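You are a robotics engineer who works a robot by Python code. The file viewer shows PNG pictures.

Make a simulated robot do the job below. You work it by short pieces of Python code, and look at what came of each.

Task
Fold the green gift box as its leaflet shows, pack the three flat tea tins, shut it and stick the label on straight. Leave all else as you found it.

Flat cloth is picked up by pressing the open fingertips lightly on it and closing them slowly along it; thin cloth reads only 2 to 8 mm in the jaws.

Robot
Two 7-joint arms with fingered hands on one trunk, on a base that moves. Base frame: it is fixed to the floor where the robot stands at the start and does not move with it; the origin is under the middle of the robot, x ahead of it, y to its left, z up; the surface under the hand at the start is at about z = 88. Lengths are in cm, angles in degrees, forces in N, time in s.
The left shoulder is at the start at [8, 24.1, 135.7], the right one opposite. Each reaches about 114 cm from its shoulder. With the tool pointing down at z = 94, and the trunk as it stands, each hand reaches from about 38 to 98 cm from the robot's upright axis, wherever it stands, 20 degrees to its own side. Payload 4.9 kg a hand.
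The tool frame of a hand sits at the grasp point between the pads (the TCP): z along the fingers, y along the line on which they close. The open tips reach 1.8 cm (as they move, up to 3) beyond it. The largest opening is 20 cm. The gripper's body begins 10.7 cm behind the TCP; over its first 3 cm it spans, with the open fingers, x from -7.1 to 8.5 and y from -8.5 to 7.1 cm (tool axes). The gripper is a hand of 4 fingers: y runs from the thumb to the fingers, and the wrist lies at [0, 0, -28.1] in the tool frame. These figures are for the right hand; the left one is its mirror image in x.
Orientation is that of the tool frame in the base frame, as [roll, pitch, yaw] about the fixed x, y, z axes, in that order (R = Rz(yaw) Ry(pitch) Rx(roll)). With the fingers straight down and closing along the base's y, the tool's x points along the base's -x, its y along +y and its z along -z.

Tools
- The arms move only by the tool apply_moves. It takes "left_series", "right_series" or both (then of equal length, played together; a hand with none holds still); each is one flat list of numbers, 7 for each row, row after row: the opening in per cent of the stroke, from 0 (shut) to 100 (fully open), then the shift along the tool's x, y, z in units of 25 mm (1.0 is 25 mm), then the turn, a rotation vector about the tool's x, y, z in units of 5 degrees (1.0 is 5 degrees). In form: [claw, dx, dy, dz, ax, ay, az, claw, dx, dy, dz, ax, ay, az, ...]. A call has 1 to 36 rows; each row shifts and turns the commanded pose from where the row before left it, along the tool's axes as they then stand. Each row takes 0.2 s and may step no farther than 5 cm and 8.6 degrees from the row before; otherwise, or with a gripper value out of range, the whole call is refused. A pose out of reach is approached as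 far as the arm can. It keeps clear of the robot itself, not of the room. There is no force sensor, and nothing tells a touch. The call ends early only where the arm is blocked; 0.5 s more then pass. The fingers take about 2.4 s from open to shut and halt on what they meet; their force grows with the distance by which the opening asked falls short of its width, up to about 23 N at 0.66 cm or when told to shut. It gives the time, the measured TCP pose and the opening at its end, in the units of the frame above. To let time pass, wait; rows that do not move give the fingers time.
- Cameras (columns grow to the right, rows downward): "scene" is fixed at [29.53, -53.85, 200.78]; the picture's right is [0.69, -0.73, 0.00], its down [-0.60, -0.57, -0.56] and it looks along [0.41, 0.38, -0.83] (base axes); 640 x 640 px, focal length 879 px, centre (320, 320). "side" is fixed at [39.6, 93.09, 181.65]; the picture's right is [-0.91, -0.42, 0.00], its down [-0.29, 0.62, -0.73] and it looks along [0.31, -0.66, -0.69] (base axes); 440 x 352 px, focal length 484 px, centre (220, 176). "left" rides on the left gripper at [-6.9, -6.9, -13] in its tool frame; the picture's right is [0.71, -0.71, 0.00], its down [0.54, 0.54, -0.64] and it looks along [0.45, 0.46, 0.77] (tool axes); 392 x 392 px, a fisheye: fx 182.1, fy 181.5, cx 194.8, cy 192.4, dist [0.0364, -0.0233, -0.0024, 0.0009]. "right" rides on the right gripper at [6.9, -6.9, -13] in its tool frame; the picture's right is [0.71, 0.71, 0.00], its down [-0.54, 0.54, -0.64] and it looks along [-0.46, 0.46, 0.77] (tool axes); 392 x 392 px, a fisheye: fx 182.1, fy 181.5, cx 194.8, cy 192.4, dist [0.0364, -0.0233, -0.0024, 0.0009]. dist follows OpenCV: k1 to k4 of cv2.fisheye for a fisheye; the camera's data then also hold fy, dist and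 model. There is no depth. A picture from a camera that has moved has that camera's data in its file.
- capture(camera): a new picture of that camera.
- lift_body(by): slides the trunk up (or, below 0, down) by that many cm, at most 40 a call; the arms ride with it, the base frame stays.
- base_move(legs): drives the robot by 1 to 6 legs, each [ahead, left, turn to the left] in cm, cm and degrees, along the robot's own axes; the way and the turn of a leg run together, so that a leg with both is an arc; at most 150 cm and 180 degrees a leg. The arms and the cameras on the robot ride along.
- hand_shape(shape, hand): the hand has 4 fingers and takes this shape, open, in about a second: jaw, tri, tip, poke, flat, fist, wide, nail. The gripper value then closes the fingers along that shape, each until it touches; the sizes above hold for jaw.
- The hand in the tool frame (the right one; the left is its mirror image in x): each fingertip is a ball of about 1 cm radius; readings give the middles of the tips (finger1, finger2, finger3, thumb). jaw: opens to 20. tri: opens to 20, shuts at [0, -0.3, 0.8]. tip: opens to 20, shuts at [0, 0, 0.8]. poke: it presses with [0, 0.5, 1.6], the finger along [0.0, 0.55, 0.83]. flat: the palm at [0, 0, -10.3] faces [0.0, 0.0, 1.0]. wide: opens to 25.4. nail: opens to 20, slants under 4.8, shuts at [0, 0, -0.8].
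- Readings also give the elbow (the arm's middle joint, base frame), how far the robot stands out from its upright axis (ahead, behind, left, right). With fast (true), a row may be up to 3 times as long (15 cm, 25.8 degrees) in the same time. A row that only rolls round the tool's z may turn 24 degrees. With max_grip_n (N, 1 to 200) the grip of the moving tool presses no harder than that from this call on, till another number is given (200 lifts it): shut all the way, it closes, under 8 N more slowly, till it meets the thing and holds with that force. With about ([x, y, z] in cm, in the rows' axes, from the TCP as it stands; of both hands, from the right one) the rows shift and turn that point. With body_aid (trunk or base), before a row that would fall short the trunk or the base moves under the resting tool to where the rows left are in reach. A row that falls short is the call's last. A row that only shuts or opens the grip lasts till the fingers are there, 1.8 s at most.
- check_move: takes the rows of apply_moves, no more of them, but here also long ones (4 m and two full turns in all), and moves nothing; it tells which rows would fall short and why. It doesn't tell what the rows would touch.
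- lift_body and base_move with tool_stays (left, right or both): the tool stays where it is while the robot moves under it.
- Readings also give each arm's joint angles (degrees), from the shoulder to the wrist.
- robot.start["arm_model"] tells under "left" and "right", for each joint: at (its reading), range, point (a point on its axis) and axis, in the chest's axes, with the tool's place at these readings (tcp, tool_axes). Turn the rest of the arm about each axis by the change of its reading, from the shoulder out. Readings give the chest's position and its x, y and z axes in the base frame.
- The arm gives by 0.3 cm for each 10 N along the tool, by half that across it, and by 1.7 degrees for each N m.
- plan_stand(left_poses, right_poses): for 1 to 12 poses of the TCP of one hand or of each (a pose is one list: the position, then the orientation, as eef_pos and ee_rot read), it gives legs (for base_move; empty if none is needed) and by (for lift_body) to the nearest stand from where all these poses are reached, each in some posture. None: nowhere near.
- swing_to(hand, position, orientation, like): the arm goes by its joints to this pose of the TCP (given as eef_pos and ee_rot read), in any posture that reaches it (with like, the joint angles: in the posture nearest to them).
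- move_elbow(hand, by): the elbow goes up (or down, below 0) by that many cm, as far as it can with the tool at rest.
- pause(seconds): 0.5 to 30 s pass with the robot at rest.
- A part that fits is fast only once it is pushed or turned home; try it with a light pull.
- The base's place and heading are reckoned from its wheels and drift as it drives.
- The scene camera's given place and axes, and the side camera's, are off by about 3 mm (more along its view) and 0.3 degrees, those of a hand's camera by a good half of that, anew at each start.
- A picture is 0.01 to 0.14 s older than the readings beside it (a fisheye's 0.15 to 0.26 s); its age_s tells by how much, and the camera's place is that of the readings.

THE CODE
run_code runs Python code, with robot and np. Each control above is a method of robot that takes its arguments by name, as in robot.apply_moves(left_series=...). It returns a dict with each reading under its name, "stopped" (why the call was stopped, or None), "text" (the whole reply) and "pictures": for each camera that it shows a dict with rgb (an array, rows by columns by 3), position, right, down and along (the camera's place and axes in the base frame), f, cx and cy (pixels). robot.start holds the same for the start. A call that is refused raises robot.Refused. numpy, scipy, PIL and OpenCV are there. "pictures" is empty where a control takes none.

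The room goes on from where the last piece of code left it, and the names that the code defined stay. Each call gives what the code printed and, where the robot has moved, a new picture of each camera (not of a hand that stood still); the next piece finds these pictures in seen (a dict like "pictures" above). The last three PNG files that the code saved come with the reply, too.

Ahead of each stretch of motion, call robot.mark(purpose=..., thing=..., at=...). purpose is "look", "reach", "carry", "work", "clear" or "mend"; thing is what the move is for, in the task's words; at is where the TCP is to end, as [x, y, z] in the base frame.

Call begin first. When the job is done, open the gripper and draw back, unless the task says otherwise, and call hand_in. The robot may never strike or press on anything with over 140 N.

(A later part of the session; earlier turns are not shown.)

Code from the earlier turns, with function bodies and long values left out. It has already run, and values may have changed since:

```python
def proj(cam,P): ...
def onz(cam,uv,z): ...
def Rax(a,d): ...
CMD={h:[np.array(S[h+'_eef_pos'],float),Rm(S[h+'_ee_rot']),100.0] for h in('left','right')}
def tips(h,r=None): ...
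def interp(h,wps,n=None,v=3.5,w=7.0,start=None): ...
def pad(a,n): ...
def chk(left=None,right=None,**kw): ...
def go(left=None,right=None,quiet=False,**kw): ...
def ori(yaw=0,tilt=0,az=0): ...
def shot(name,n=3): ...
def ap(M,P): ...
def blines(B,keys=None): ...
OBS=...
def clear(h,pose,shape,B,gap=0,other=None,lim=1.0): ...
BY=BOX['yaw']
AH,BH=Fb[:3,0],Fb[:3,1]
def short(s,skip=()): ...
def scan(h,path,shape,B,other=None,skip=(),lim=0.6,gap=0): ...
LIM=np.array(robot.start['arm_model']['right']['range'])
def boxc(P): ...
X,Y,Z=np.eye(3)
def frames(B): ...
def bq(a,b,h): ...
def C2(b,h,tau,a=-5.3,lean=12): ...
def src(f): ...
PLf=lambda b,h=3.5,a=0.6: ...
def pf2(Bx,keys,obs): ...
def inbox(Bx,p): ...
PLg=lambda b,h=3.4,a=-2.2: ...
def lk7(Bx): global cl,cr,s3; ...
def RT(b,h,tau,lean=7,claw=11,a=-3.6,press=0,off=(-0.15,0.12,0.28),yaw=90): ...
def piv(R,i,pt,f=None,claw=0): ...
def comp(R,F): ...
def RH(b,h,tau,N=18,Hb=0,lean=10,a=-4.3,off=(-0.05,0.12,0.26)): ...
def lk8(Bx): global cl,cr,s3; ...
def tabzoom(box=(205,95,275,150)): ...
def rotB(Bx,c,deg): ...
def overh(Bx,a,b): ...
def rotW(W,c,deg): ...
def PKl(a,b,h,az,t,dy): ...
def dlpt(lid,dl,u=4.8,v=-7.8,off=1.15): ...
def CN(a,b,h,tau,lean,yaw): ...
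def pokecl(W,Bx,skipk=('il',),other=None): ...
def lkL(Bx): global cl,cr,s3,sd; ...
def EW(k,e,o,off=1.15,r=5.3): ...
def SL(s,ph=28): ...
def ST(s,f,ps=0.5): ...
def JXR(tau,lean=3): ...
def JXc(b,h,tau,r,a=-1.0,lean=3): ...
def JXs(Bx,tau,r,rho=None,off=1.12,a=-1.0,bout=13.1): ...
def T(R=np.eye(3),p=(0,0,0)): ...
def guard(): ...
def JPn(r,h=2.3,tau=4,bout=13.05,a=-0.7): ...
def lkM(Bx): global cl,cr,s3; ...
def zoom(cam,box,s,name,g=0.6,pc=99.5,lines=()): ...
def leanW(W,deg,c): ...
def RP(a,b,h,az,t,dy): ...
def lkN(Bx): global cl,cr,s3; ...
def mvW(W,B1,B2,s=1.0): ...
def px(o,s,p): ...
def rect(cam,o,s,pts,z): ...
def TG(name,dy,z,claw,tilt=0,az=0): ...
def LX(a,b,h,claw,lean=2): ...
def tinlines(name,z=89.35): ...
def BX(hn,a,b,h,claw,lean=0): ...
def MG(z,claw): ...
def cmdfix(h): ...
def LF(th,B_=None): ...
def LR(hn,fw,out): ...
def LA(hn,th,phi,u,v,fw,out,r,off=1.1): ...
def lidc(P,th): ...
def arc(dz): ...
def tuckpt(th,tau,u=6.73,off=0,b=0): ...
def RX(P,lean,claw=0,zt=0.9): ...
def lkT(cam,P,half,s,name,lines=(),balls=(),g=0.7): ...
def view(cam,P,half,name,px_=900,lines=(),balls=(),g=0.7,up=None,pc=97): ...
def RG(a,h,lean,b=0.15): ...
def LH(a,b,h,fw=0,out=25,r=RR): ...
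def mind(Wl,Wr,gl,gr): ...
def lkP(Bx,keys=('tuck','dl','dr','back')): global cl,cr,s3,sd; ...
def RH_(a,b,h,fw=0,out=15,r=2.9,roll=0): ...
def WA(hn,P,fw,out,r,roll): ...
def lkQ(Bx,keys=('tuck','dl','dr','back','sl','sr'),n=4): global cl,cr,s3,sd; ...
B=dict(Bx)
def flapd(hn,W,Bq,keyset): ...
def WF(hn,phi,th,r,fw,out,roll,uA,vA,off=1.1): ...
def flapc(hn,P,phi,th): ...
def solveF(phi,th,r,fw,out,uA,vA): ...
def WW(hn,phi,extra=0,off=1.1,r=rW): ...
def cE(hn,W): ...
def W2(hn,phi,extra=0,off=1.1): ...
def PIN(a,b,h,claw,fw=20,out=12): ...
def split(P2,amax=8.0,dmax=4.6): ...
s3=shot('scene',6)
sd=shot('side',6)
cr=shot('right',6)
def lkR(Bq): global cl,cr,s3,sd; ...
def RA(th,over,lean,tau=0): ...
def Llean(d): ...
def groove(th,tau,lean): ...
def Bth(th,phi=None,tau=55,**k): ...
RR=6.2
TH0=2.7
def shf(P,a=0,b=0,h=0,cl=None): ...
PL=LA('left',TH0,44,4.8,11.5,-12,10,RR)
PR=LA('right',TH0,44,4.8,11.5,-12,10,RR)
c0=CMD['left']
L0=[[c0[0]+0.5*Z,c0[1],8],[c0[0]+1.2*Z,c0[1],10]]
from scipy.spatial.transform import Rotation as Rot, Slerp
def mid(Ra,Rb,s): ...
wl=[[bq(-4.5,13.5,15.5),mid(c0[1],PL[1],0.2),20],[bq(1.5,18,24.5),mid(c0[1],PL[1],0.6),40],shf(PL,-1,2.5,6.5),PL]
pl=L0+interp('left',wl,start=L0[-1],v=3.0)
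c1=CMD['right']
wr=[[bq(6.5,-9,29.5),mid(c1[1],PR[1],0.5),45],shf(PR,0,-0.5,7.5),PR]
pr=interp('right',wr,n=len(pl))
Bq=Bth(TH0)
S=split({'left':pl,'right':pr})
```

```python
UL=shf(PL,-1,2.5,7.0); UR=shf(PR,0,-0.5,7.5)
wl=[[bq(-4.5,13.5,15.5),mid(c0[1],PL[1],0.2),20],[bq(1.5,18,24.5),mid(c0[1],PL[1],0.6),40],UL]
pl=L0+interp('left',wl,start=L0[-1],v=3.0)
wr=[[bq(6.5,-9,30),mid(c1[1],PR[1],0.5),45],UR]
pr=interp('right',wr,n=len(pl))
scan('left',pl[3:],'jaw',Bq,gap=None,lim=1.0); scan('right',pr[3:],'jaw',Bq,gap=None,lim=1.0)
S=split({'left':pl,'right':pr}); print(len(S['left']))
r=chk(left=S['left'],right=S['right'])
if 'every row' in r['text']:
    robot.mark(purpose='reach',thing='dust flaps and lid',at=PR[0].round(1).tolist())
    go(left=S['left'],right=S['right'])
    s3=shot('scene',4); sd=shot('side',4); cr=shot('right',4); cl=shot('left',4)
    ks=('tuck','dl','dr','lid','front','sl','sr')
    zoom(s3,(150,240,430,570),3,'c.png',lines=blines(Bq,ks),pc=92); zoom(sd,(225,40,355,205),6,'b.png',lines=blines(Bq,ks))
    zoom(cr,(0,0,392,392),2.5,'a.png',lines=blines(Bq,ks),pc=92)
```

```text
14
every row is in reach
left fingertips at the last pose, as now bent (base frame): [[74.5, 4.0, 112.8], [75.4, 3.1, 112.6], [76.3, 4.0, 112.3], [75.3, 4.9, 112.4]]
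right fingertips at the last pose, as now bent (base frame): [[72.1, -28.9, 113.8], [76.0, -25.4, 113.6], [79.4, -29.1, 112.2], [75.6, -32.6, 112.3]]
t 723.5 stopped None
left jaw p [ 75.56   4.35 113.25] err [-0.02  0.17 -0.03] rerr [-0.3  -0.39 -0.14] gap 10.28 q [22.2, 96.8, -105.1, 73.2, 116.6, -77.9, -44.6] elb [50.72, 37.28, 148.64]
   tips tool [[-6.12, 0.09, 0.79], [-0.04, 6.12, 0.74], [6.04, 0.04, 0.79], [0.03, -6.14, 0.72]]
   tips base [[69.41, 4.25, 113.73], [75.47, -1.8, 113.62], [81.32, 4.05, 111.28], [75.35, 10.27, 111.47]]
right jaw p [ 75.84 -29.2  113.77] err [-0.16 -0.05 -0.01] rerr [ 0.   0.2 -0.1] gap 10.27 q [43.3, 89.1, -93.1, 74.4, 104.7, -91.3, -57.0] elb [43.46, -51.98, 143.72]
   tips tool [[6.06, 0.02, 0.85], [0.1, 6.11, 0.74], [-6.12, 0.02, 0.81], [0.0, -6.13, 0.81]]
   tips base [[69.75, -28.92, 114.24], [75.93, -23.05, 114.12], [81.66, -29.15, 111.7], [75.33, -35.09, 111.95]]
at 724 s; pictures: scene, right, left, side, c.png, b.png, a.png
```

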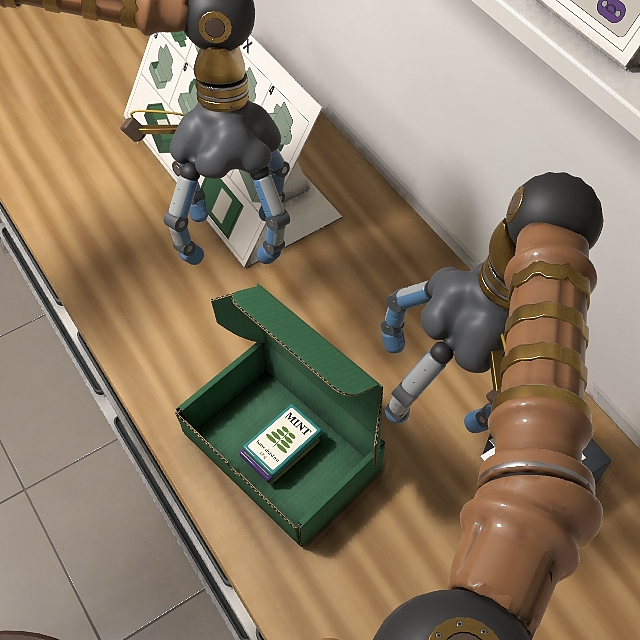

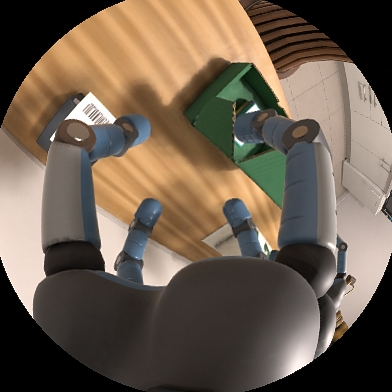

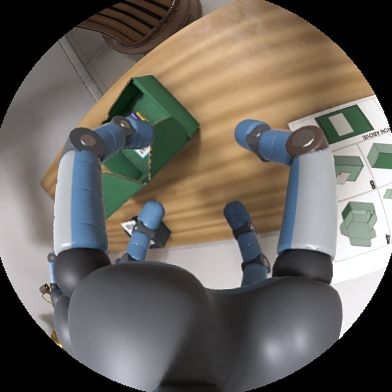

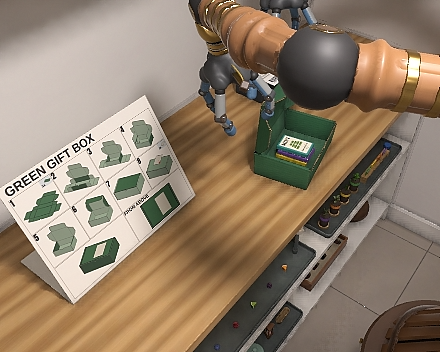

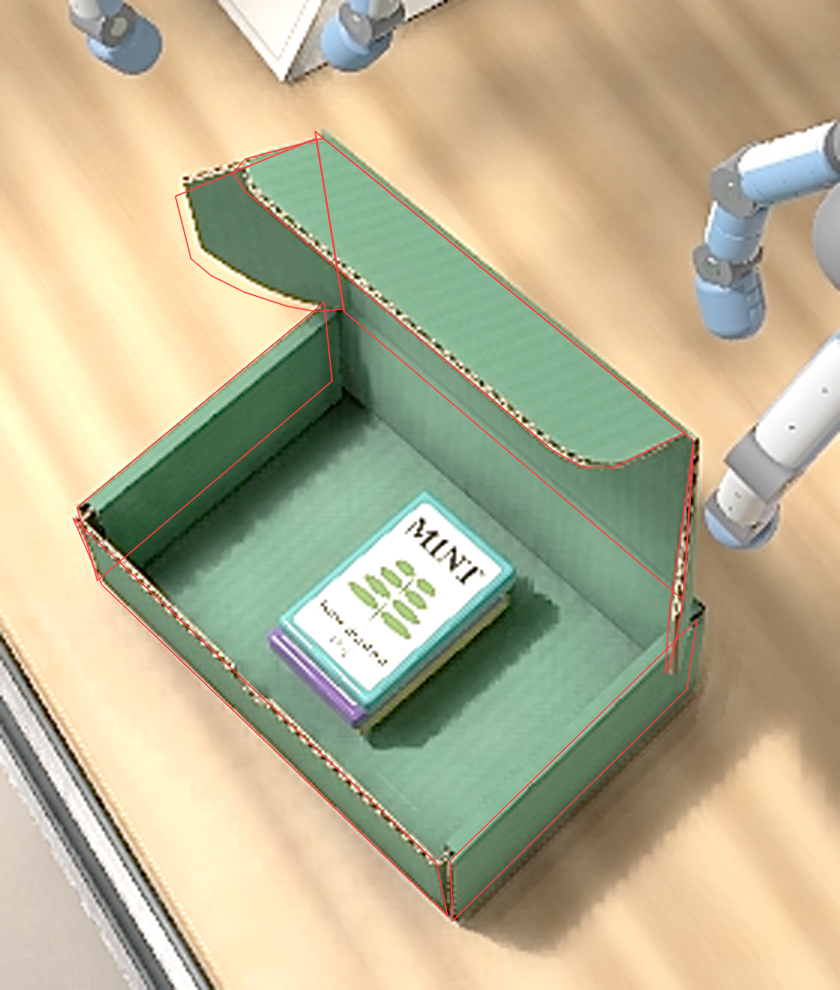

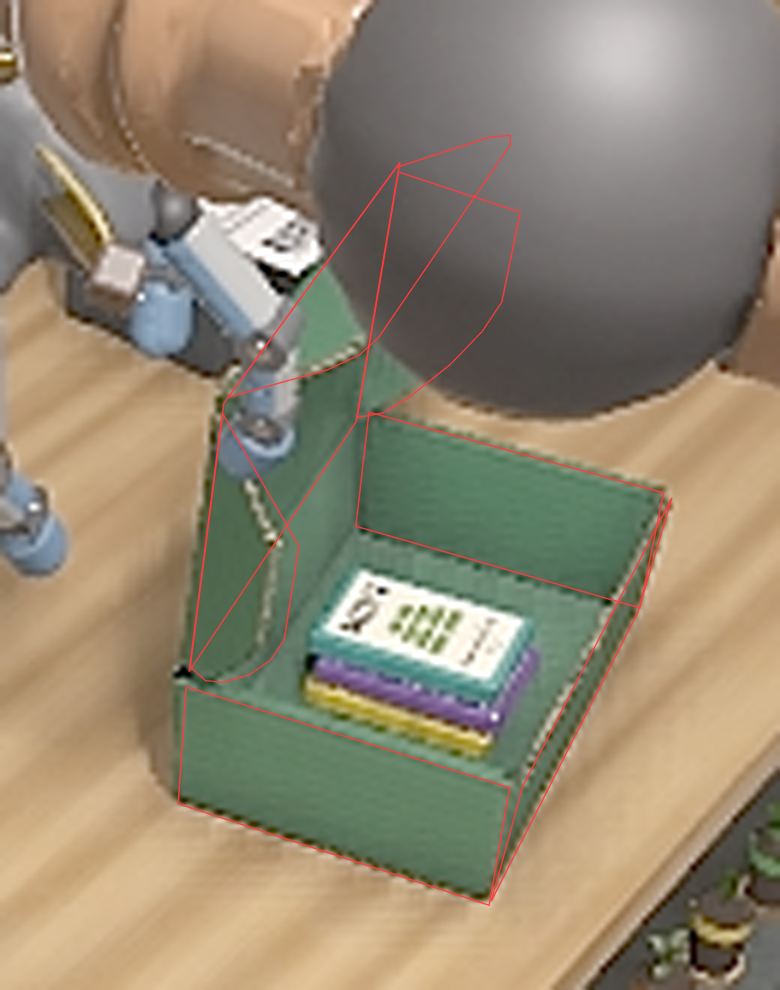

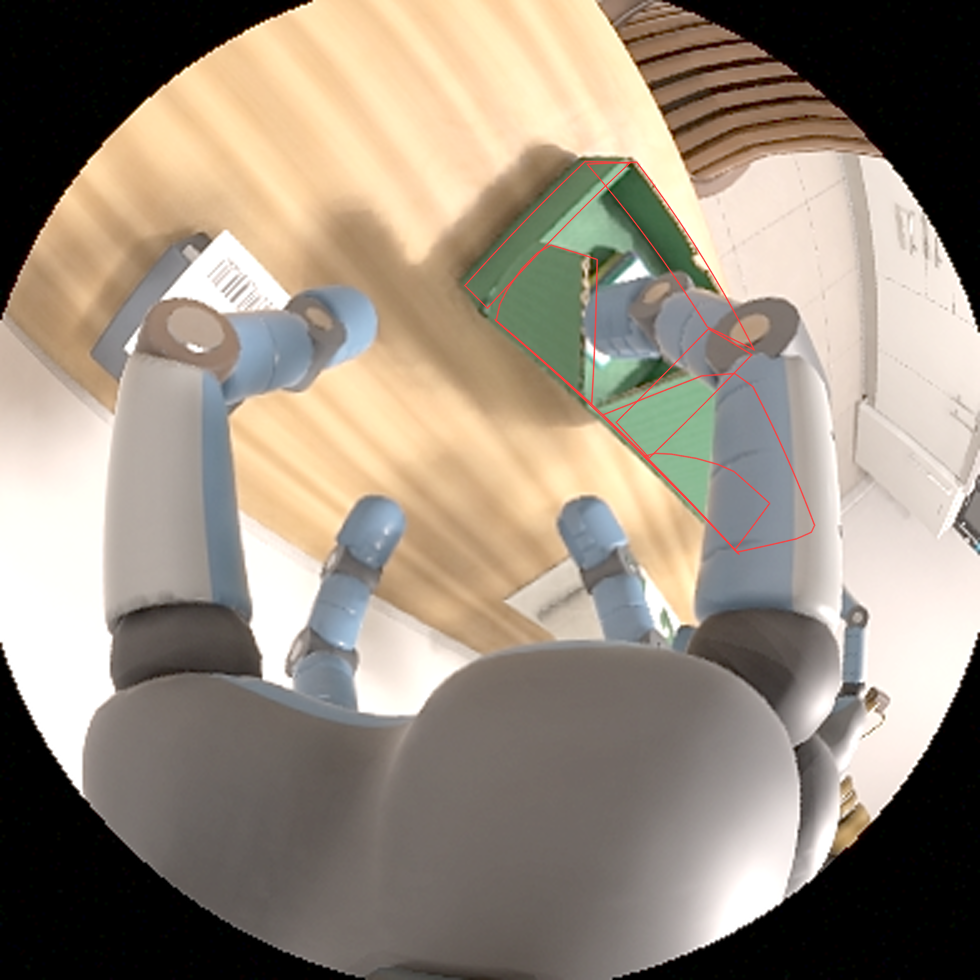

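```python
print(LIM)
B.update(dl=51,lid=4.5); TH0=2.2
def LAs(hn,th,phi,v,fw,u=4.8,out=10,r=RR): return LA(hn,th,phi,u,v,fw,out,r)
P2={}
for hn in ('left','right'):
    a=interp(hn,[LAs(hn,TH0,42,13.5,-12),LAs(hn,TH0,50,11.5,-12)],n=5)
    b=[LAs(hn,TH0,phi,11.5,-12) for phi in (58,68,78,87,93)]
    c=[LAs(hn,th,97,v,fw) for th,v,fw in [(4,11.4,-11),(7,11.2,-9),(10,11.0,-7),(13,10.8,-4.5),(16,10.6,-2)]]
    P2[hn]=a+b+c
    scan(hn,a,'jaw',Bth(TH0),gap=None,lim=0.5)
S=split(P2); r=chk(left=S['left'],right=S['right'])
def lkS(Bq,ks=('tuck','dl','dr','lid','front','sl','sr')):
    global s3,sd,cr,cl
    s3=shot('scene',4); sd=shot('side',4); cr=shot('right',4); cl=shot('left',4)
    for h in ('left','right'): print(h,[boxc(p).round(2).tolist() for p in tips(h)])
    zoom(s3,(150,240,430,570),3,'c.png',lines=blines(Bq,ks),pc=92)
    zoom(cl,(40,10,280,230),4,'b.png',lines=blines(Bq,('dl','sl','tuck','front')),pc=92)
    zoom(cr,(110,10,350,230),4,'a.png',lines=blines(Bq,('dr','sr','tuck','front')),pc=92)
if 'every row' in r['text']:
    robot.mark(purpose='work',thing='dust flaps and lid',at=P2['right'][-1][0].round(1).tolist())
    go(left=S['left'],right=S['right'])
    lkS(Bth(16,97))
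```

```text
[[-107.  107.]
 [ -66.  124.]
 [-147.  147.]
 [   2.  147.]
 [-164.  164.]
 [-115.  115.]
 [-172.  172.]]
3 [ 76.5   1.5 107.2] f1_tip/dl:0.4
4 [ 76.2   1.4 106.3] f1_tip/dl:0.0
4 [ 75.7 -28.4 106.3] f1_tip/dr:0.4
every row is in reach
left fingertips at the last pose, as now bent (base frame): [[65.8, -1.9, 104.3], [71.8, -8.0, 105.2], [78.0, -2.1, 103.9], [72.0, 4.1, 103.0]]
right fingertips at the last pose, as now bent (base frame): [[65.4, -24.6, 104.2], [71.6, -18.7, 105.1], [77.6, -24.8, 103.8], [71.3, -30.7, 102.9]]
t 727.1 stopped None
left jaw p [ 71.91  -1.9  104.91] err [-0.01  0.07  0.07] rerr [-0.4  -0.19 -0.29] gap 10.34 q [20.6, 94.8, -110.9, 86.3, 103.5, -61.3, -30.5] elb [51.21, 36.37, 146.91]
   tips tool [[-6.17, -0.08, 0.79], [-0.04, 6.12, 0.74], [6.04, 0.04, 0.79], [0.03, -6.14, 0.72]]
   tips base [[65.72, -1.82, 104.31], [71.74, -8.05, 105.29], [77.92, -2.22, 103.95], [72.02, 4.01, 103.09]]
right jaw p [ 71.51 -24.97 104.91] err [-0.01 -0.11  0.07] rerr [-0.  -0.1  0. ] gap 10.28 q [49.9, 84.1, -98.9, 93.6, 92.0, -75.6, -46.0] elb [39.74, -55.55, 139.69]
   tips tool [[6.09, 0.09, 0.77], [0.1, 6.11, 0.74], [-6.12, 0.02, 0.81], [0.0, -6.13, 0.81]]
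   tips base [[65.4, -24.64, 104.37], [71.53, -18.82, 105.25], [77.6, -24.92, 103.91], [71.35, -30.86, 103.05]]
left [[0.37, 11.48, 16.21], [6.5, 5.36, 17.19], [12.57, 11.3, 15.85], [6.56, 17.43, 14.99]]
right [[0.45, -11.33, 16.27], [6.47, -5.41, 17.15], [12.65, -11.4, 15.81], [6.5, -17.45, 14.95]]
at 727 s; pictures: scene, right, left, side, c.png, b.png, a.png
```

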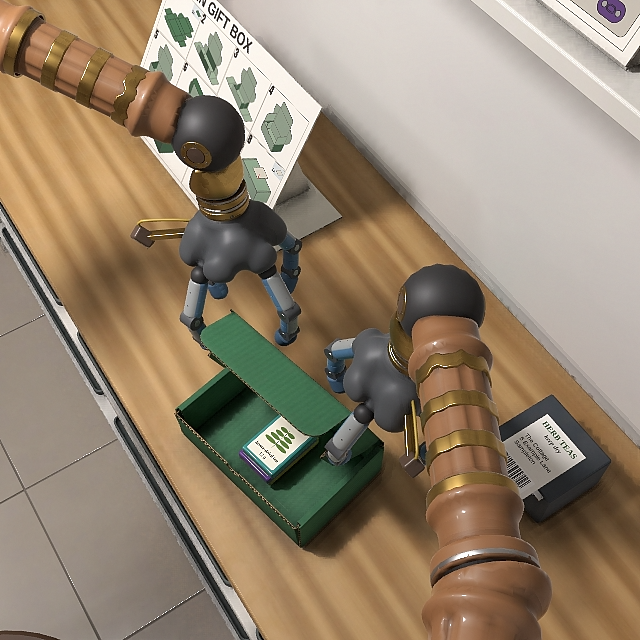

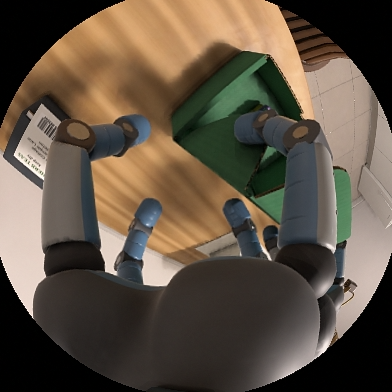

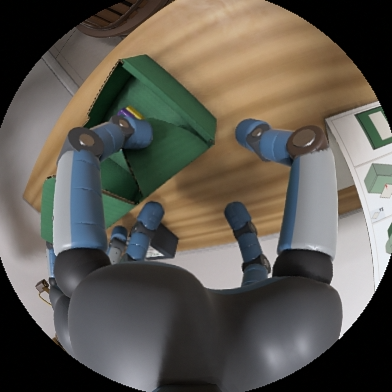

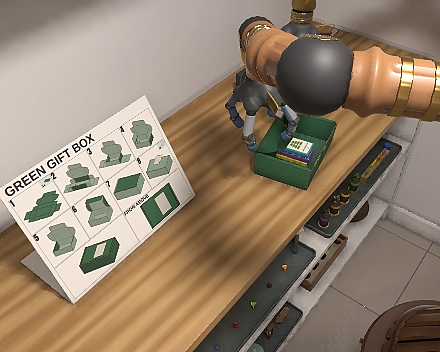

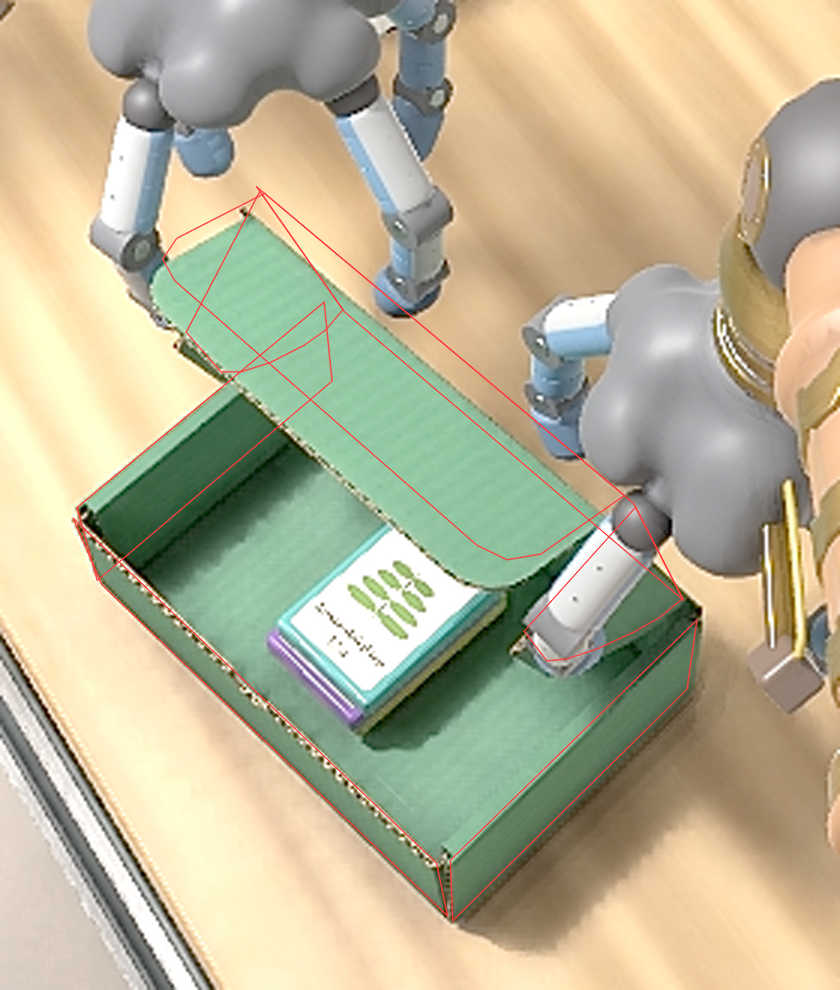

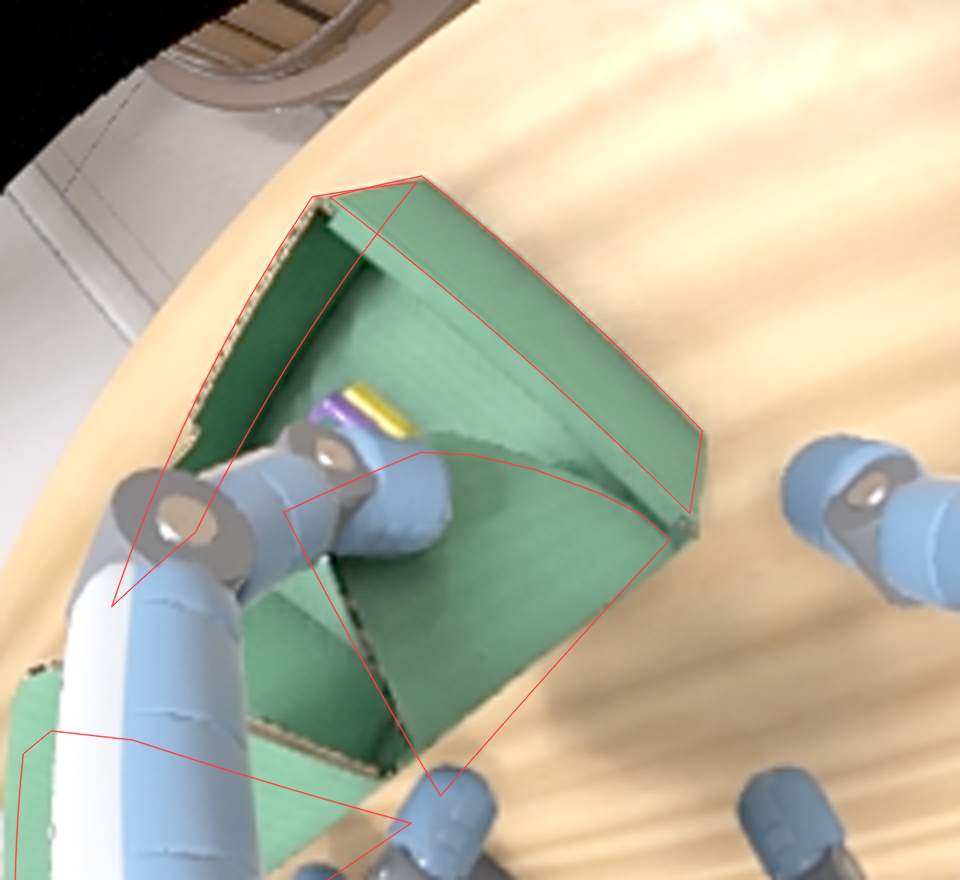

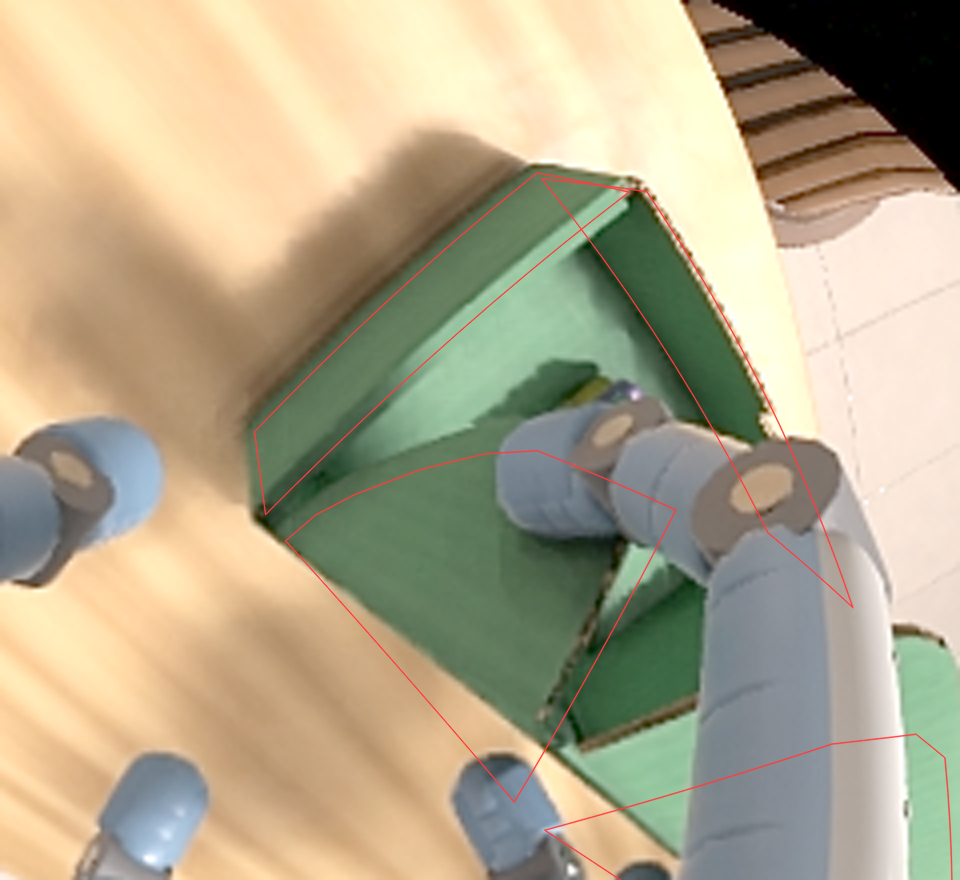

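```python
P2={}
for hn in ('left','right'):
    P2[hn]=[LAs(hn,th,97,v,fw) for th,v,fw in [(19,10.5,0.5),(23,10.4,4),(27,10.3,7.5),(31,10.25,11),(35,10.2,14),(39,10.2,17),(43,10.2,19.5)]]
S=split(P2); r=chk(left=S['left'],right=S['right'])
if 'every row' in r['text']:
    robot.mark(purpose='work',thing='lid with dust flaps',at=P2['right'][-1][0].round(1).tolist())
    go(left=S['left'],right=S['right'])
    lkS(Bth(47,97))
```

```text
every row is in reach
left fingertips at the last pose, as now bent (base frame): [[62.9, -1.8, 99.5], [68.2, -7.9, 102.7], [74.4, -2.0, 103.7], [69.2, 4.2, 100.6]]
right fingertips at the last pose, as now bent (base frame): [[62.5, -24.5, 99.6], [68.0, -18.6, 102.6], [74.0, -24.8, 103.6], [68.5, -30.7, 100.6]]
t 729.0 stopped None
left jaw p [ 68.34  -2.02 102.41] err [-0.03 -0.11  0.05] rerr [-0.38 -0.19 -0.03] gap 10.35 q [22.6, 100.3, -120.5, 108.9, 65.6, -47.1, 5.9] elb [50.23, 38.05, 150.59]
   tips tool [[-6.17, -0.07, 0.76], [0.06, 6.19, 0.8], [6.04, 0.04, 0.79], [0.03, -6.14, 0.72]]
   tips base [[62.79, -2.0, 99.61], [68.19, -8.25, 102.74], [74.28, -2.3, 103.72], [69.07, 3.88, 100.71]]
right jaw p [ 67.95 -24.91 102.38] err [-0.02 -0.11  0.02] rerr [ 0.19  0.2  -0.03] gap 10.34 q [61.6, 81.4, -105.3, 115.6, 63.3, -61.5, -30.2] elb [32.7, -61.16, 137.11]
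   tips tool [[6.22, 0.01, 0.76], [-0.08, 6.22, 0.82], [-6.12, 0.02, 0.81], [0.0, -6.13, 0.81]]
   tips base [[62.33, -24.66, 99.62], [68.05, -18.64, 102.68], [73.99, -24.86, 103.65], [68.46, -30.81, 100.6]]
left [[-2.56, 11.26, 11.51], [2.95, 5.1, 14.64], [8.94, 11.16, 15.62], [3.62, 17.24, 12.61]]
right [[-2.62, -11.41, 11.52], [2.99, -5.29, 14.58], [9.04, -11.41, 15.55], [3.61, -17.45, 12.5]]
at 729 s; pictures: scene, right, left, side, c.png, b.png, a.png
```

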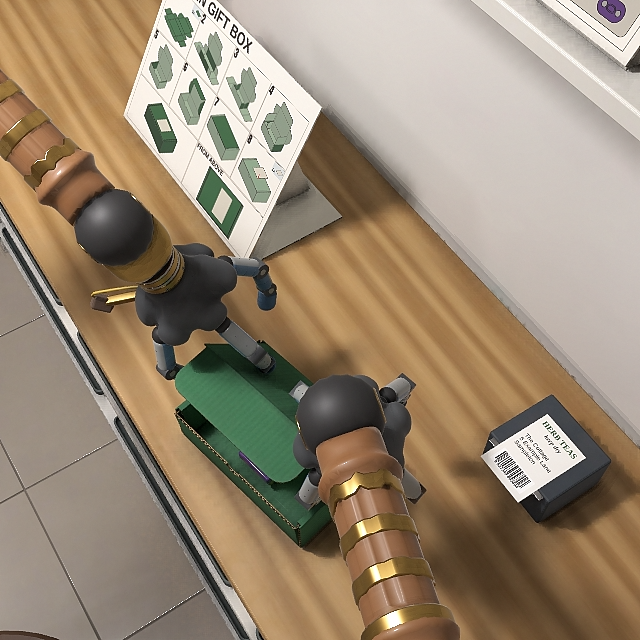

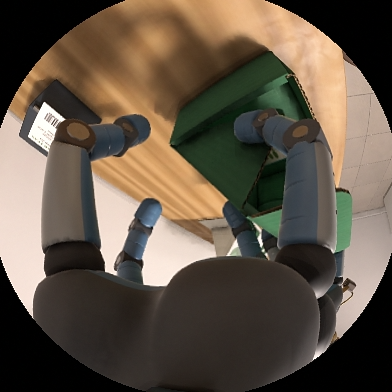

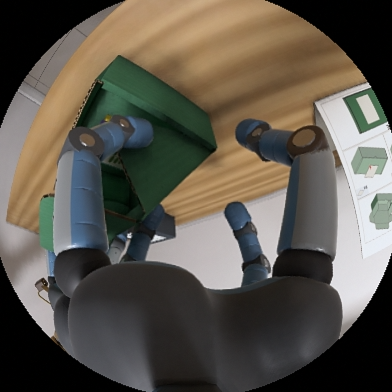

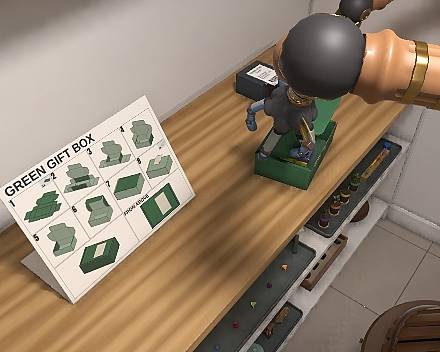

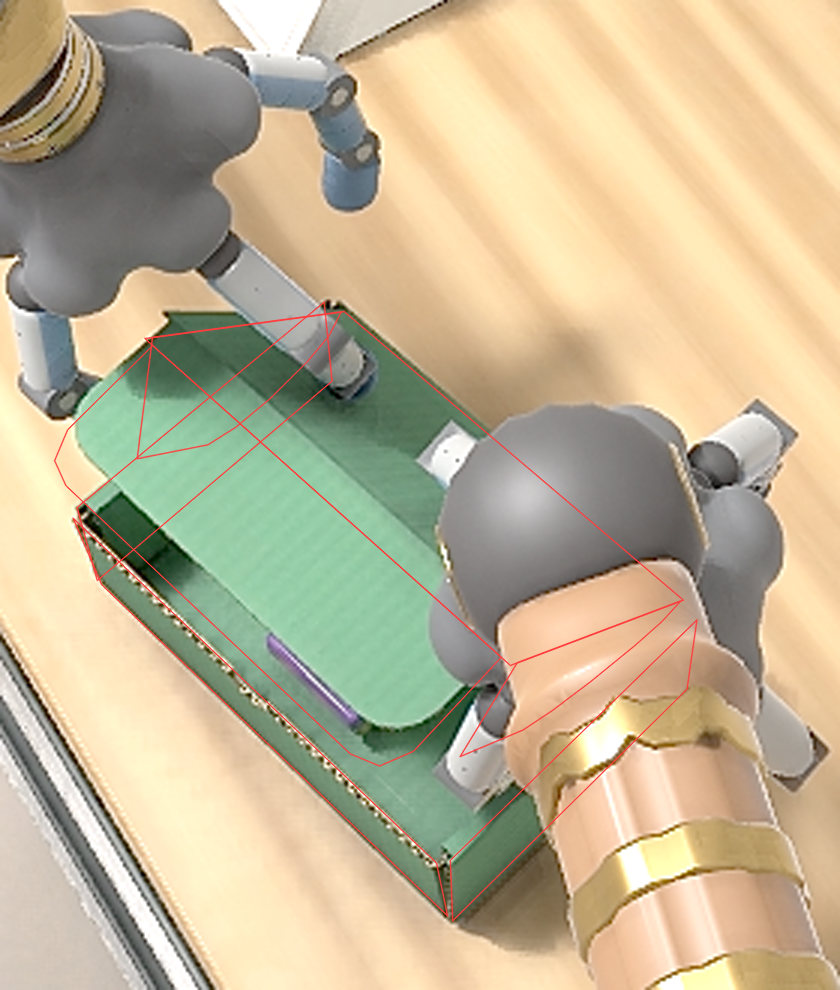

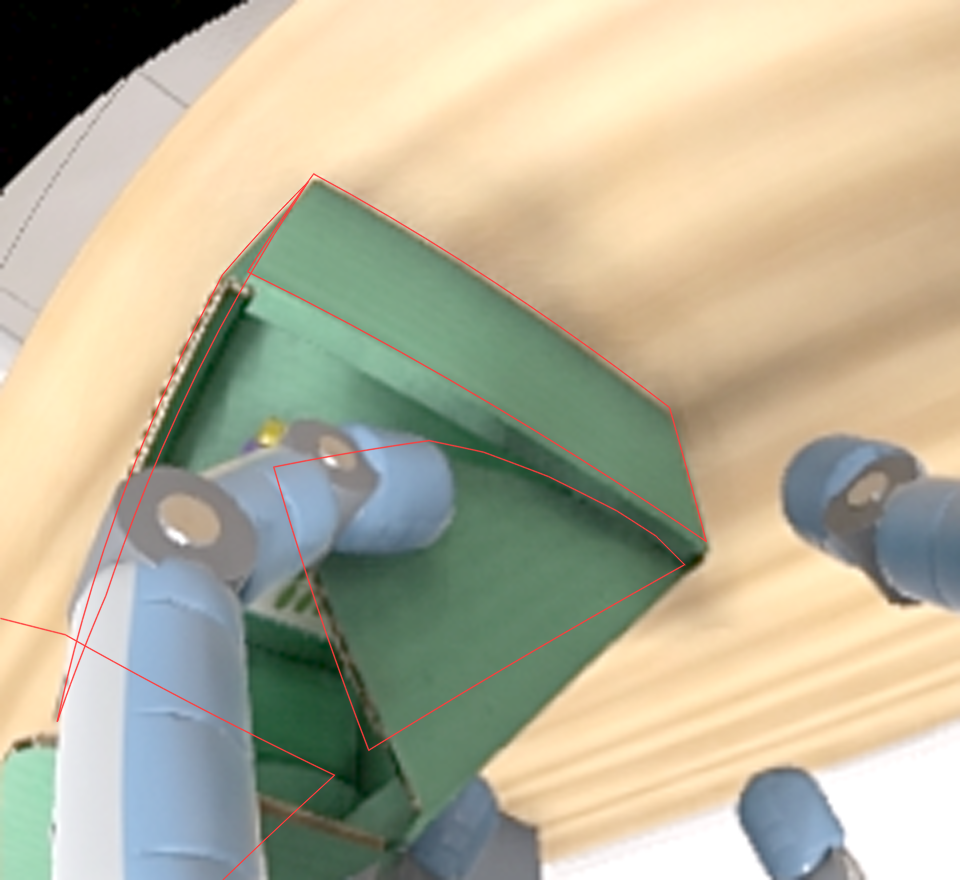

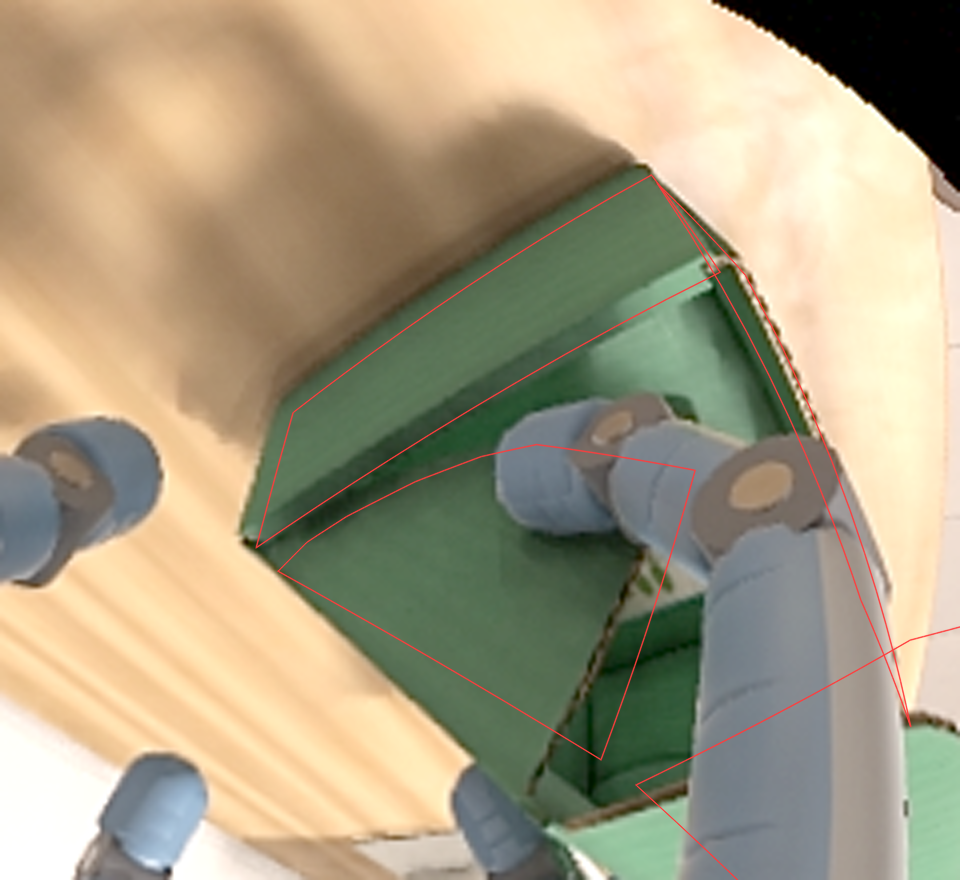

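```python
def RT(P,fw,r,out=0):
    """right hand, X config; P = middle of the two front fingertips"""
    R=Rax(BH,-fw)@Rax(AH,out)@ori(BY-45)
    return [np.array(P)-R@np.array([r/2,-r/2,0.8]),R,(r-1)*10]
def tp4(hn,P):
    r=P[2]/10+1; s=1 if hn=='left' else -1
    return [P[0]+P[1]@np.array(q) for q in ([-s*r,0,.8],[0,r,.8],[s*r,0,.8],[0,-r,.8])]
def th_of(P,off=1.1):
    q=boxc(P); da=7.97-q[0]; dh=q[2]-7.33; return np.degrees(np.arctan2(da,dh)+np.arcsin(off/np.hypot(da,dh)))
print('now',th_of(tips('left')[1]),th_of(tips('right')[1]))
for fw in (28,24,20,16,12,8,4):
    P=WA('left',bq(-3.0,11.6,8.4),fw,10,RR,0); t4=tp4('left',P)
    print(fw,round(th_of(t4[1]),1),[boxc(p).round(1).tolist() for p in t4],short(clear('left',P,'jaw',Bth(th_of(t4[1]),92),gap=P[2]*.2,lim=0.5),()))
for th,tau,u,fw in [(60,50,5.3,30),(60,70,5,30),(60,85,4.5,30),(60,104,3.6,30),(64,104,3.4,28),(68,103,3.2,26),(72,100,2.6,24)]:
    P=RT(tuckpt(th,tau,u,1.1,-3),fw,5.2,6)
    Pl=WA('left',bq(-3.0,11.6,8.4),np.interp(th,[60,65,69,72],[24,14.5,9,5]),10,RR,0)
    print(th,tau,[boxc(p).round(1).tolist() for p in tp4('right',P)],short(clear('right',P,'jaw',Bth(th,92,tau),gap=P[2]*.2,lim=0.8),()),mind(Pl,P,Pl[2]*.2,P[2]*.2))
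```

```text
now 41.60487426536238 41.64403323511066
28 58.7 [[-3.0, 11.6, 8.4], [2.0, 5.5, 12.3], [7.9, 11.6, 14.2], [3.0, 17.7, 10.4]] f2_tip/lid:-0.0 f1_tip/efl:0.2 f1/dl:0.1 f1_tip/dl:-0.2 f1_tip/sl:0.0 f1_tip/pl:-0.0 f1_tip/il:0.1
24 60.1 [[-3.0, 11.6, 8.4], [2.2, 5.5, 11.9], [8.3, 11.6, 13.4], [3.1, 17.7, 9.9]] f2_tip/lid:-0.0 f1_tip/efl:0.2 f1/dl:0.0 f1_tip/dl:-0.2 f1_tip/sl:0.0 f1_tip/pl:-0.0 f1_tip/il:0.1
20 61.8 [[-3.0, 11.6, 8.4], [2.5, 5.5, 11.5], [8.7, 11.6, 12.6], [3.2, 17.7, 9.5]] f2_tip/lid:-0.0 f1_tip/efl:0.2 f1/dl:0.0 f1_tip/dl:-0.2 f1_tip/sl:0.0 f1_tip/pl:-0.0 f1_tip/il:0.1
16 64.0 [[-3.0, 11.6, 8.4], [2.7, 5.5, 11.1], [8.9, 11.6, 11.8], [3.3, 17.7, 9.1]] f2_tip/lid:-0.0 f1_tip/efl:0.2 f1/dl:0.0 f1_tip/dl:-0.2 f1_tip/sl:0.0 f1_tip/pl:-0.0 f1_tip/il:0.1
12 66.7 [[-3.0, 11.6, 8.4], [2.8, 5.5, 10.7], [9.1, 11.6, 11.0], [3.3, 17.7, 8.6]] f1/lid:0.3 f2_tip/lid:-0.0 f1_tip/efl:0.2 f1/dl:-0.0 f1_tip/dl:-0.2 f1_tip/sl:0.0 f1_tip/pl:-0.0 f1_tip/il:0.1
8 69.9 [[-3.0, 11.6, 8.4], [3.0, 5.5, 10.3], [9.3, 11.6, 10.1], [3.3, 17.7, 8.2]] f1/lid:0.1 f2_tip/lid:-0.0 f1_tip/efl:0.2 f1/dl:-0.0 f1_tip/dl:-0.3 f1_tip/sl:0.0 f1_tip/pl:-0.0 f1_tip/il:0.1
4 73.6 [[-3.0, 11.6, 8.4], [3.1, 5.5, 9.9], [9.4, 11.6, 9.3], [3.3, 17.7, 7.8]] f1/lid:-0.0 f1_tip/lid:0.0 f2_tip/lid:-0.0 f1_tip/efl:0.2 f1/dl:-0.0 f1_tip/dl:-0.3 f1_tip/sl:0.0 f1_tip/pl:-0.0 f1_tip/il:0.1
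60 50 [[-10.6, 0.7, 14.4], [-4.3, 0.7, 18.1], [-3.9, -6.7, 17.4], [-10.2, -6.7, 13.8]] f1_tip/tuck:0.4 th_tip/tuck:-0.4 (np.float64(3.4), 'f2', 'f2_tip')
60 70 [[-9.8, 0.7, 12.8], [-3.4, 0.7, 16.5], [-3.1, -6.7, 15.8], [-9.4, -6.7, 12.2]] f3_tip/lid:0.7 f1_tip/tuck:0.4 th_tip/tuck:-0.4 (np.float64(3.0), 'f2', 'f2_tip')
60 85 [[-8.8, 0.7, 12.1], [-2.4, 0.7, 15.8], [-2.0, -6.7, 15.2], [-8.4, -6.7, 11.5]] f3_tip/lid:0.7 f1_tip/tuck:0.3 th_tip/tuck:-0.4 (np.float64(2.6), 'f2', 'f2_tip')
60 104 [[-7.3, 0.7, 12.0], [-1.0, 0.7, 15.7], [-0.6, -6.7, 15.1], [-6.9, -6.7, 11.4]] f1_tip/tuck:0.2 th_tip/tuck:-0.3 (np.float64(2.1), 'f2', 'f2')
64 104 [[-7.5, 0.7, 11.2], [-1.0, 0.7, 14.6], [-0.7, -6.7, 14.0], [-7.2, -6.7, 10.5]] f1_tip/tuck:0.2 th_tip/tuck:-0.3 (np.float64(2.6), 'f2', 'f2')
68 103 [[-7.8, 0.7, 10.3], [-1.1, 0.7, 13.6], [-0.8, -6.7, 12.9], [-7.4, -6.7, 9.6]] f3_tip/lid:0.7 f1_tip/tuck:0.2 th_tip/tuck:-0.3 (np.float64(3.1), 'f2', 'f2')
72 100 [[-8.0, 0.7, 9.9], [-1.2, 0.7, 12.9], [-0.9, -6.7, 12.2], [-7.7, -6.7, 9.2]] f3_tip/lid:0.8 f1_tip/tuck:0.2 th_tip/tuck:-0.2 (np.float64(3.6), 'f2', 'f2')
at 729 s; pictures: none, as the robot has not moved
```

```python
def LP(fw,h=8.25,b=11.6,a=-3.0): return WA('left',bq(a,b,h),fw,10,RR,0)
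A_={hn:[LAs(hn,th,96,10.2,fw) for th,fw in [(46.5,21.5),(50,23.5),(53.5,25),(56,26)]] for hn in ('left','right')}
pl=A_['left']+[LP(25.5,8.8,11.5,-3.1),LP(25,8.55,11.6,-3.05),LP(24.5,8.4),LP(24,8.3)]
ra=A_['right'][-1]
RT0=RT(tuckpt(60,42,5.3,1.1,-3.5),30,5.2,0)
wr=[shf(ra,0.3,-1.6,2.5),[bq(0,-11.5,20),mid(ra[1],RT0[1],0.35),48],shf(RT0,1.5,-2.0,2.5),RT0]
pr=A_['right']+interp('right',wr,start=ra,v=3.0)
pl=pad(pl,len(pr))
scan('right',pr[4:],'jaw',Bth(59,92,55),gap=None,lim=0.7)
print([round(float(mind(a,b,a[2]*.2,b[2]*.2)[0]),1) for a,b in zip(pl,pr)])
S=split({'left':pl,'right':pr}); r=chk(left=S['left'],right=S['right']); print(len(S['left']))
```

```text
0 [ 67.1 -25.8 101.5] f1/dr:0.7 f1_tip/dr:0.4
2 [ 66.6 -26.  105.8] f1_tip/lid:-0.1 f1_tip/dr:-0.1
3 [ 65.6 -25.3 107.7] f1_tip/lid:0.4 f1_tip/tuck:0.4 f1_tip/dr:0.4
4 [ 64.6 -24.5 108.1] f1_tip/lid:0.7 f1_tip/tuck:0.7
[6.5, 6.5, 6.5, 6.5, 7.6, 8.9, 9.4, 9.1, 8.7, 8.1, 7.3, 6.6, 6.0, 5.4, 4.2, 3.7]
every row is in reach
left fingertips at the last pose, as now bent (base frame): [[62.5, -1.5, 96.3], [67.6, -7.6, 100.0], [73.6, -1.7, 101.4], [68.7, 4.4, 97.9]]
right fingertips at the last pose, as now bent (base frame): [[54.0, -12.1, 102.5], [61.7, -12.4, 106.9], [61.4, -21.0, 106.9], [54.0, -20.9, 102.6]]
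16
at 729 s; pictures: scene, side
```

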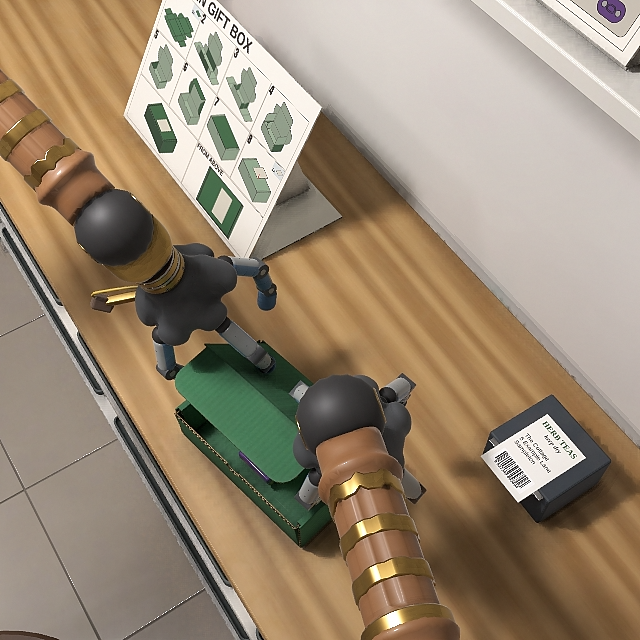

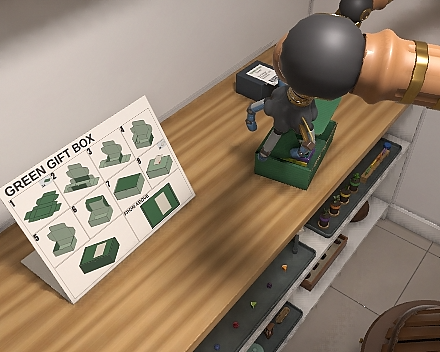

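```python
wr=[shf(ra,0.2,-1.8,2.5),[bq(0.5,-13.0,19.5),mid(ra[1],RT0[1],0.12),50],[bq(-2.5,-9.5,21.0),mid(ra[1],RT0[1],0.55),45],shf(RT0,0.8,-1.0,2.0),RT0]
pr=A_['right']+interp('right',wr,start=ra,v=3.0)
pl=pad(pl,len(pr))[:len(pr)]
bad=scan('right',pr[5:],'jaw',Bth(58,92,55),gap=None,lim=0.6)
S=split({'left':pl,'right':pr}); r=chk(left=S['left'],right=S['right']); print(len(S['left']))
def lkT(Bq,ks=('tuck','dl','dr','lid','front','sl','sr')):
    global s3,sd,cr,cl
    s3=shot('scene',4); sd=shot('side',4); cr=shot('right',4); cl=shot('left',4)
    for h in ('left','right'): print(h,[boxc(p).round(2).tolist() for p in tips(h)])
    print('theta from left f2',round(th_of(tips('left')[1]),1))
    zoom(s3,(130,290,410,580),3,'c.png',lines=blines(Bq,ks),pc=92)
    zoom(cl,(20,10,260,250),4,'b.png',lines=blines(Bq,('dl','sl','tuck','front')),pc=92)
    zoom(cr,(60,20,330,260),4,'a.png',lines=blines(Bq,('tuck','front')),pc=92)
if 'every row' in r['text'] and not bad:
    robot.mark(purpose='work',thing='lid with dust flaps',at=A_['right'][-1][0].round(1).tolist())
    go(left=S['left'],right=S['right'])
    lkT(Bth(60,92,55))
```

```text
2 [ 65.1 -26.2 107.8] f1_tip/lid:0.5
every row is in reach
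left fingertips at the last pose, as now bent (base frame): [[62.5, -1.5, 96.3], [67.6, -7.6, 100.0], [73.6, -1.7, 101.4], [68.7, 4.4, 97.9]]
right fingertips at the last pose, as now bent (base frame): [[54.0, -12.1, 102.5], [61.7, -12.4, 107.0], [61.4, -21.0, 106.9], [54.0, -20.9, 102.6]]
16
at 729 s; pictures: scene, side
```

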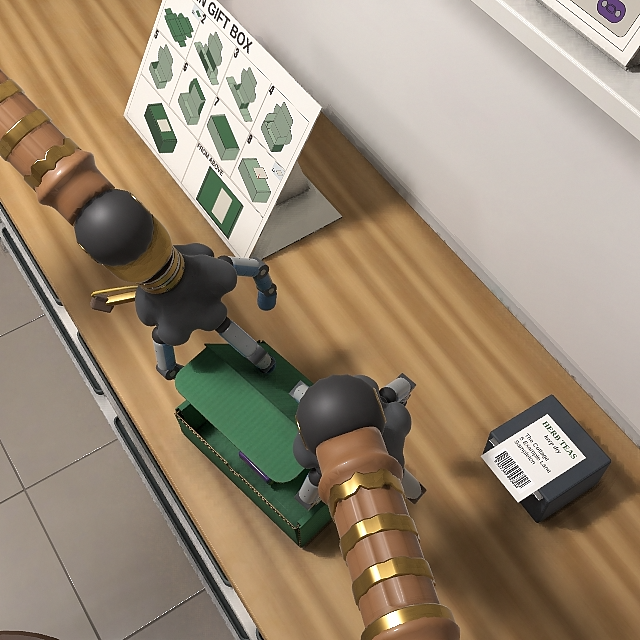

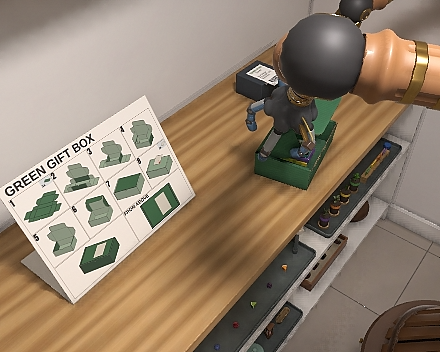

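```python
wr=[shf(ra,0.2,-1.9,2.5),[bq(0.7,-13.6,20.0),mid(ra[1],RT0[1],0.10),50],[bq(-2.5,-9.5,21.2),mid(ra[1],RT0[1],0.55),45],shf(RT0,0.8,-1.0,2.0),RT0]
pr=A_['right']+interp('right',wr,start=ra,v=3.0)
pl=pad(pl,len(pr))[:len(pr)]
bad=scan('right',pr[5:],'jaw',Bth(58,92,55),gap=None,lim=0.5)
S=split({'left':pl,'right':pr}); r=chk(left=S['left'],right=S['right']); print(len(S['left']))
if 'every row' in r['text'] and not bad:
    robot.mark(purpose='work',thing='lid with dust flaps',at=RT0[0].round(1).tolist())
    go(left=S['left'],right=S['right'])
    lkT(Bth(60,92,55))
```

```text
every row is in reach
left fingertips at the last pose, as now bent (base frame): [[62.5, -1.5, 96.3], [67.6, -7.6, 100.0], [73.6, -1.7, 101.4], [68.7, 4.4, 97.9]]
right fingertips at the last pose, as now bent (base frame): [[54.0, -12.1, 102.5], [61.7, -12.4, 107.0], [61.4, -21.0, 106.9], [54.0, -20.9, 102.6]]
16
t 733.4 stopped None
left jaw p [67.7  -1.46 99.95] err [0.   0.14 0.31] rerr [-0.74 -0.39 -0.23] gap 10.34 q [23.0, 96.8, -122.6, 111.1, 52.4, -48.6, 14.1] elb [50.65, 38.3, 147.98]
   tips tool [[-6.06, 0.01, 0.74], [-0.12, 6.16, 0.81], [6.04, 0.04, 0.79], [0.03, -6.14, 0.72]]
   tips base [[62.48, -1.53, 96.79], [67.35, -7.66, 100.23], [73.51, -1.74, 101.75], [68.59, 4.42, 98.27]]
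right jaw p [ 57.36 -16.63 105.48] err [-0.02  0.03  0.01] rerr [-0.02 -0.13  0.04] gap 8.55 q [58.0, 66.9, -104.9, 138.1, 33.7, -92.8, 34.5] elb [33.0, -56.54, 126.07]
   tips tool [[5.14, 0.03, 0.83], [0.06, 5.11, 0.79], [-5.17, -0.08, 0.77], [-0.01, -5.24, 0.86]]
   tips base [[54.71, -12.93, 102.95], [60.91, -13.03, 106.59], [60.8, -20.4, 106.62], [54.53, -20.3, 102.88]]
left [[-2.88, 11.73, 8.69], [2.1, 5.68, 12.13], [8.16, 11.71, 13.65], [3.13, 17.78, 10.17]]
right [[-10.44, 0.19, 14.85], [-4.25, 0.19, 18.49], [-4.23, -7.18, 18.52], [-10.5, -7.18, 14.78]]
theta from left f2 59.1
at 733 s; pictures: scene, right, left, side, c.png, b.png, a.png
```

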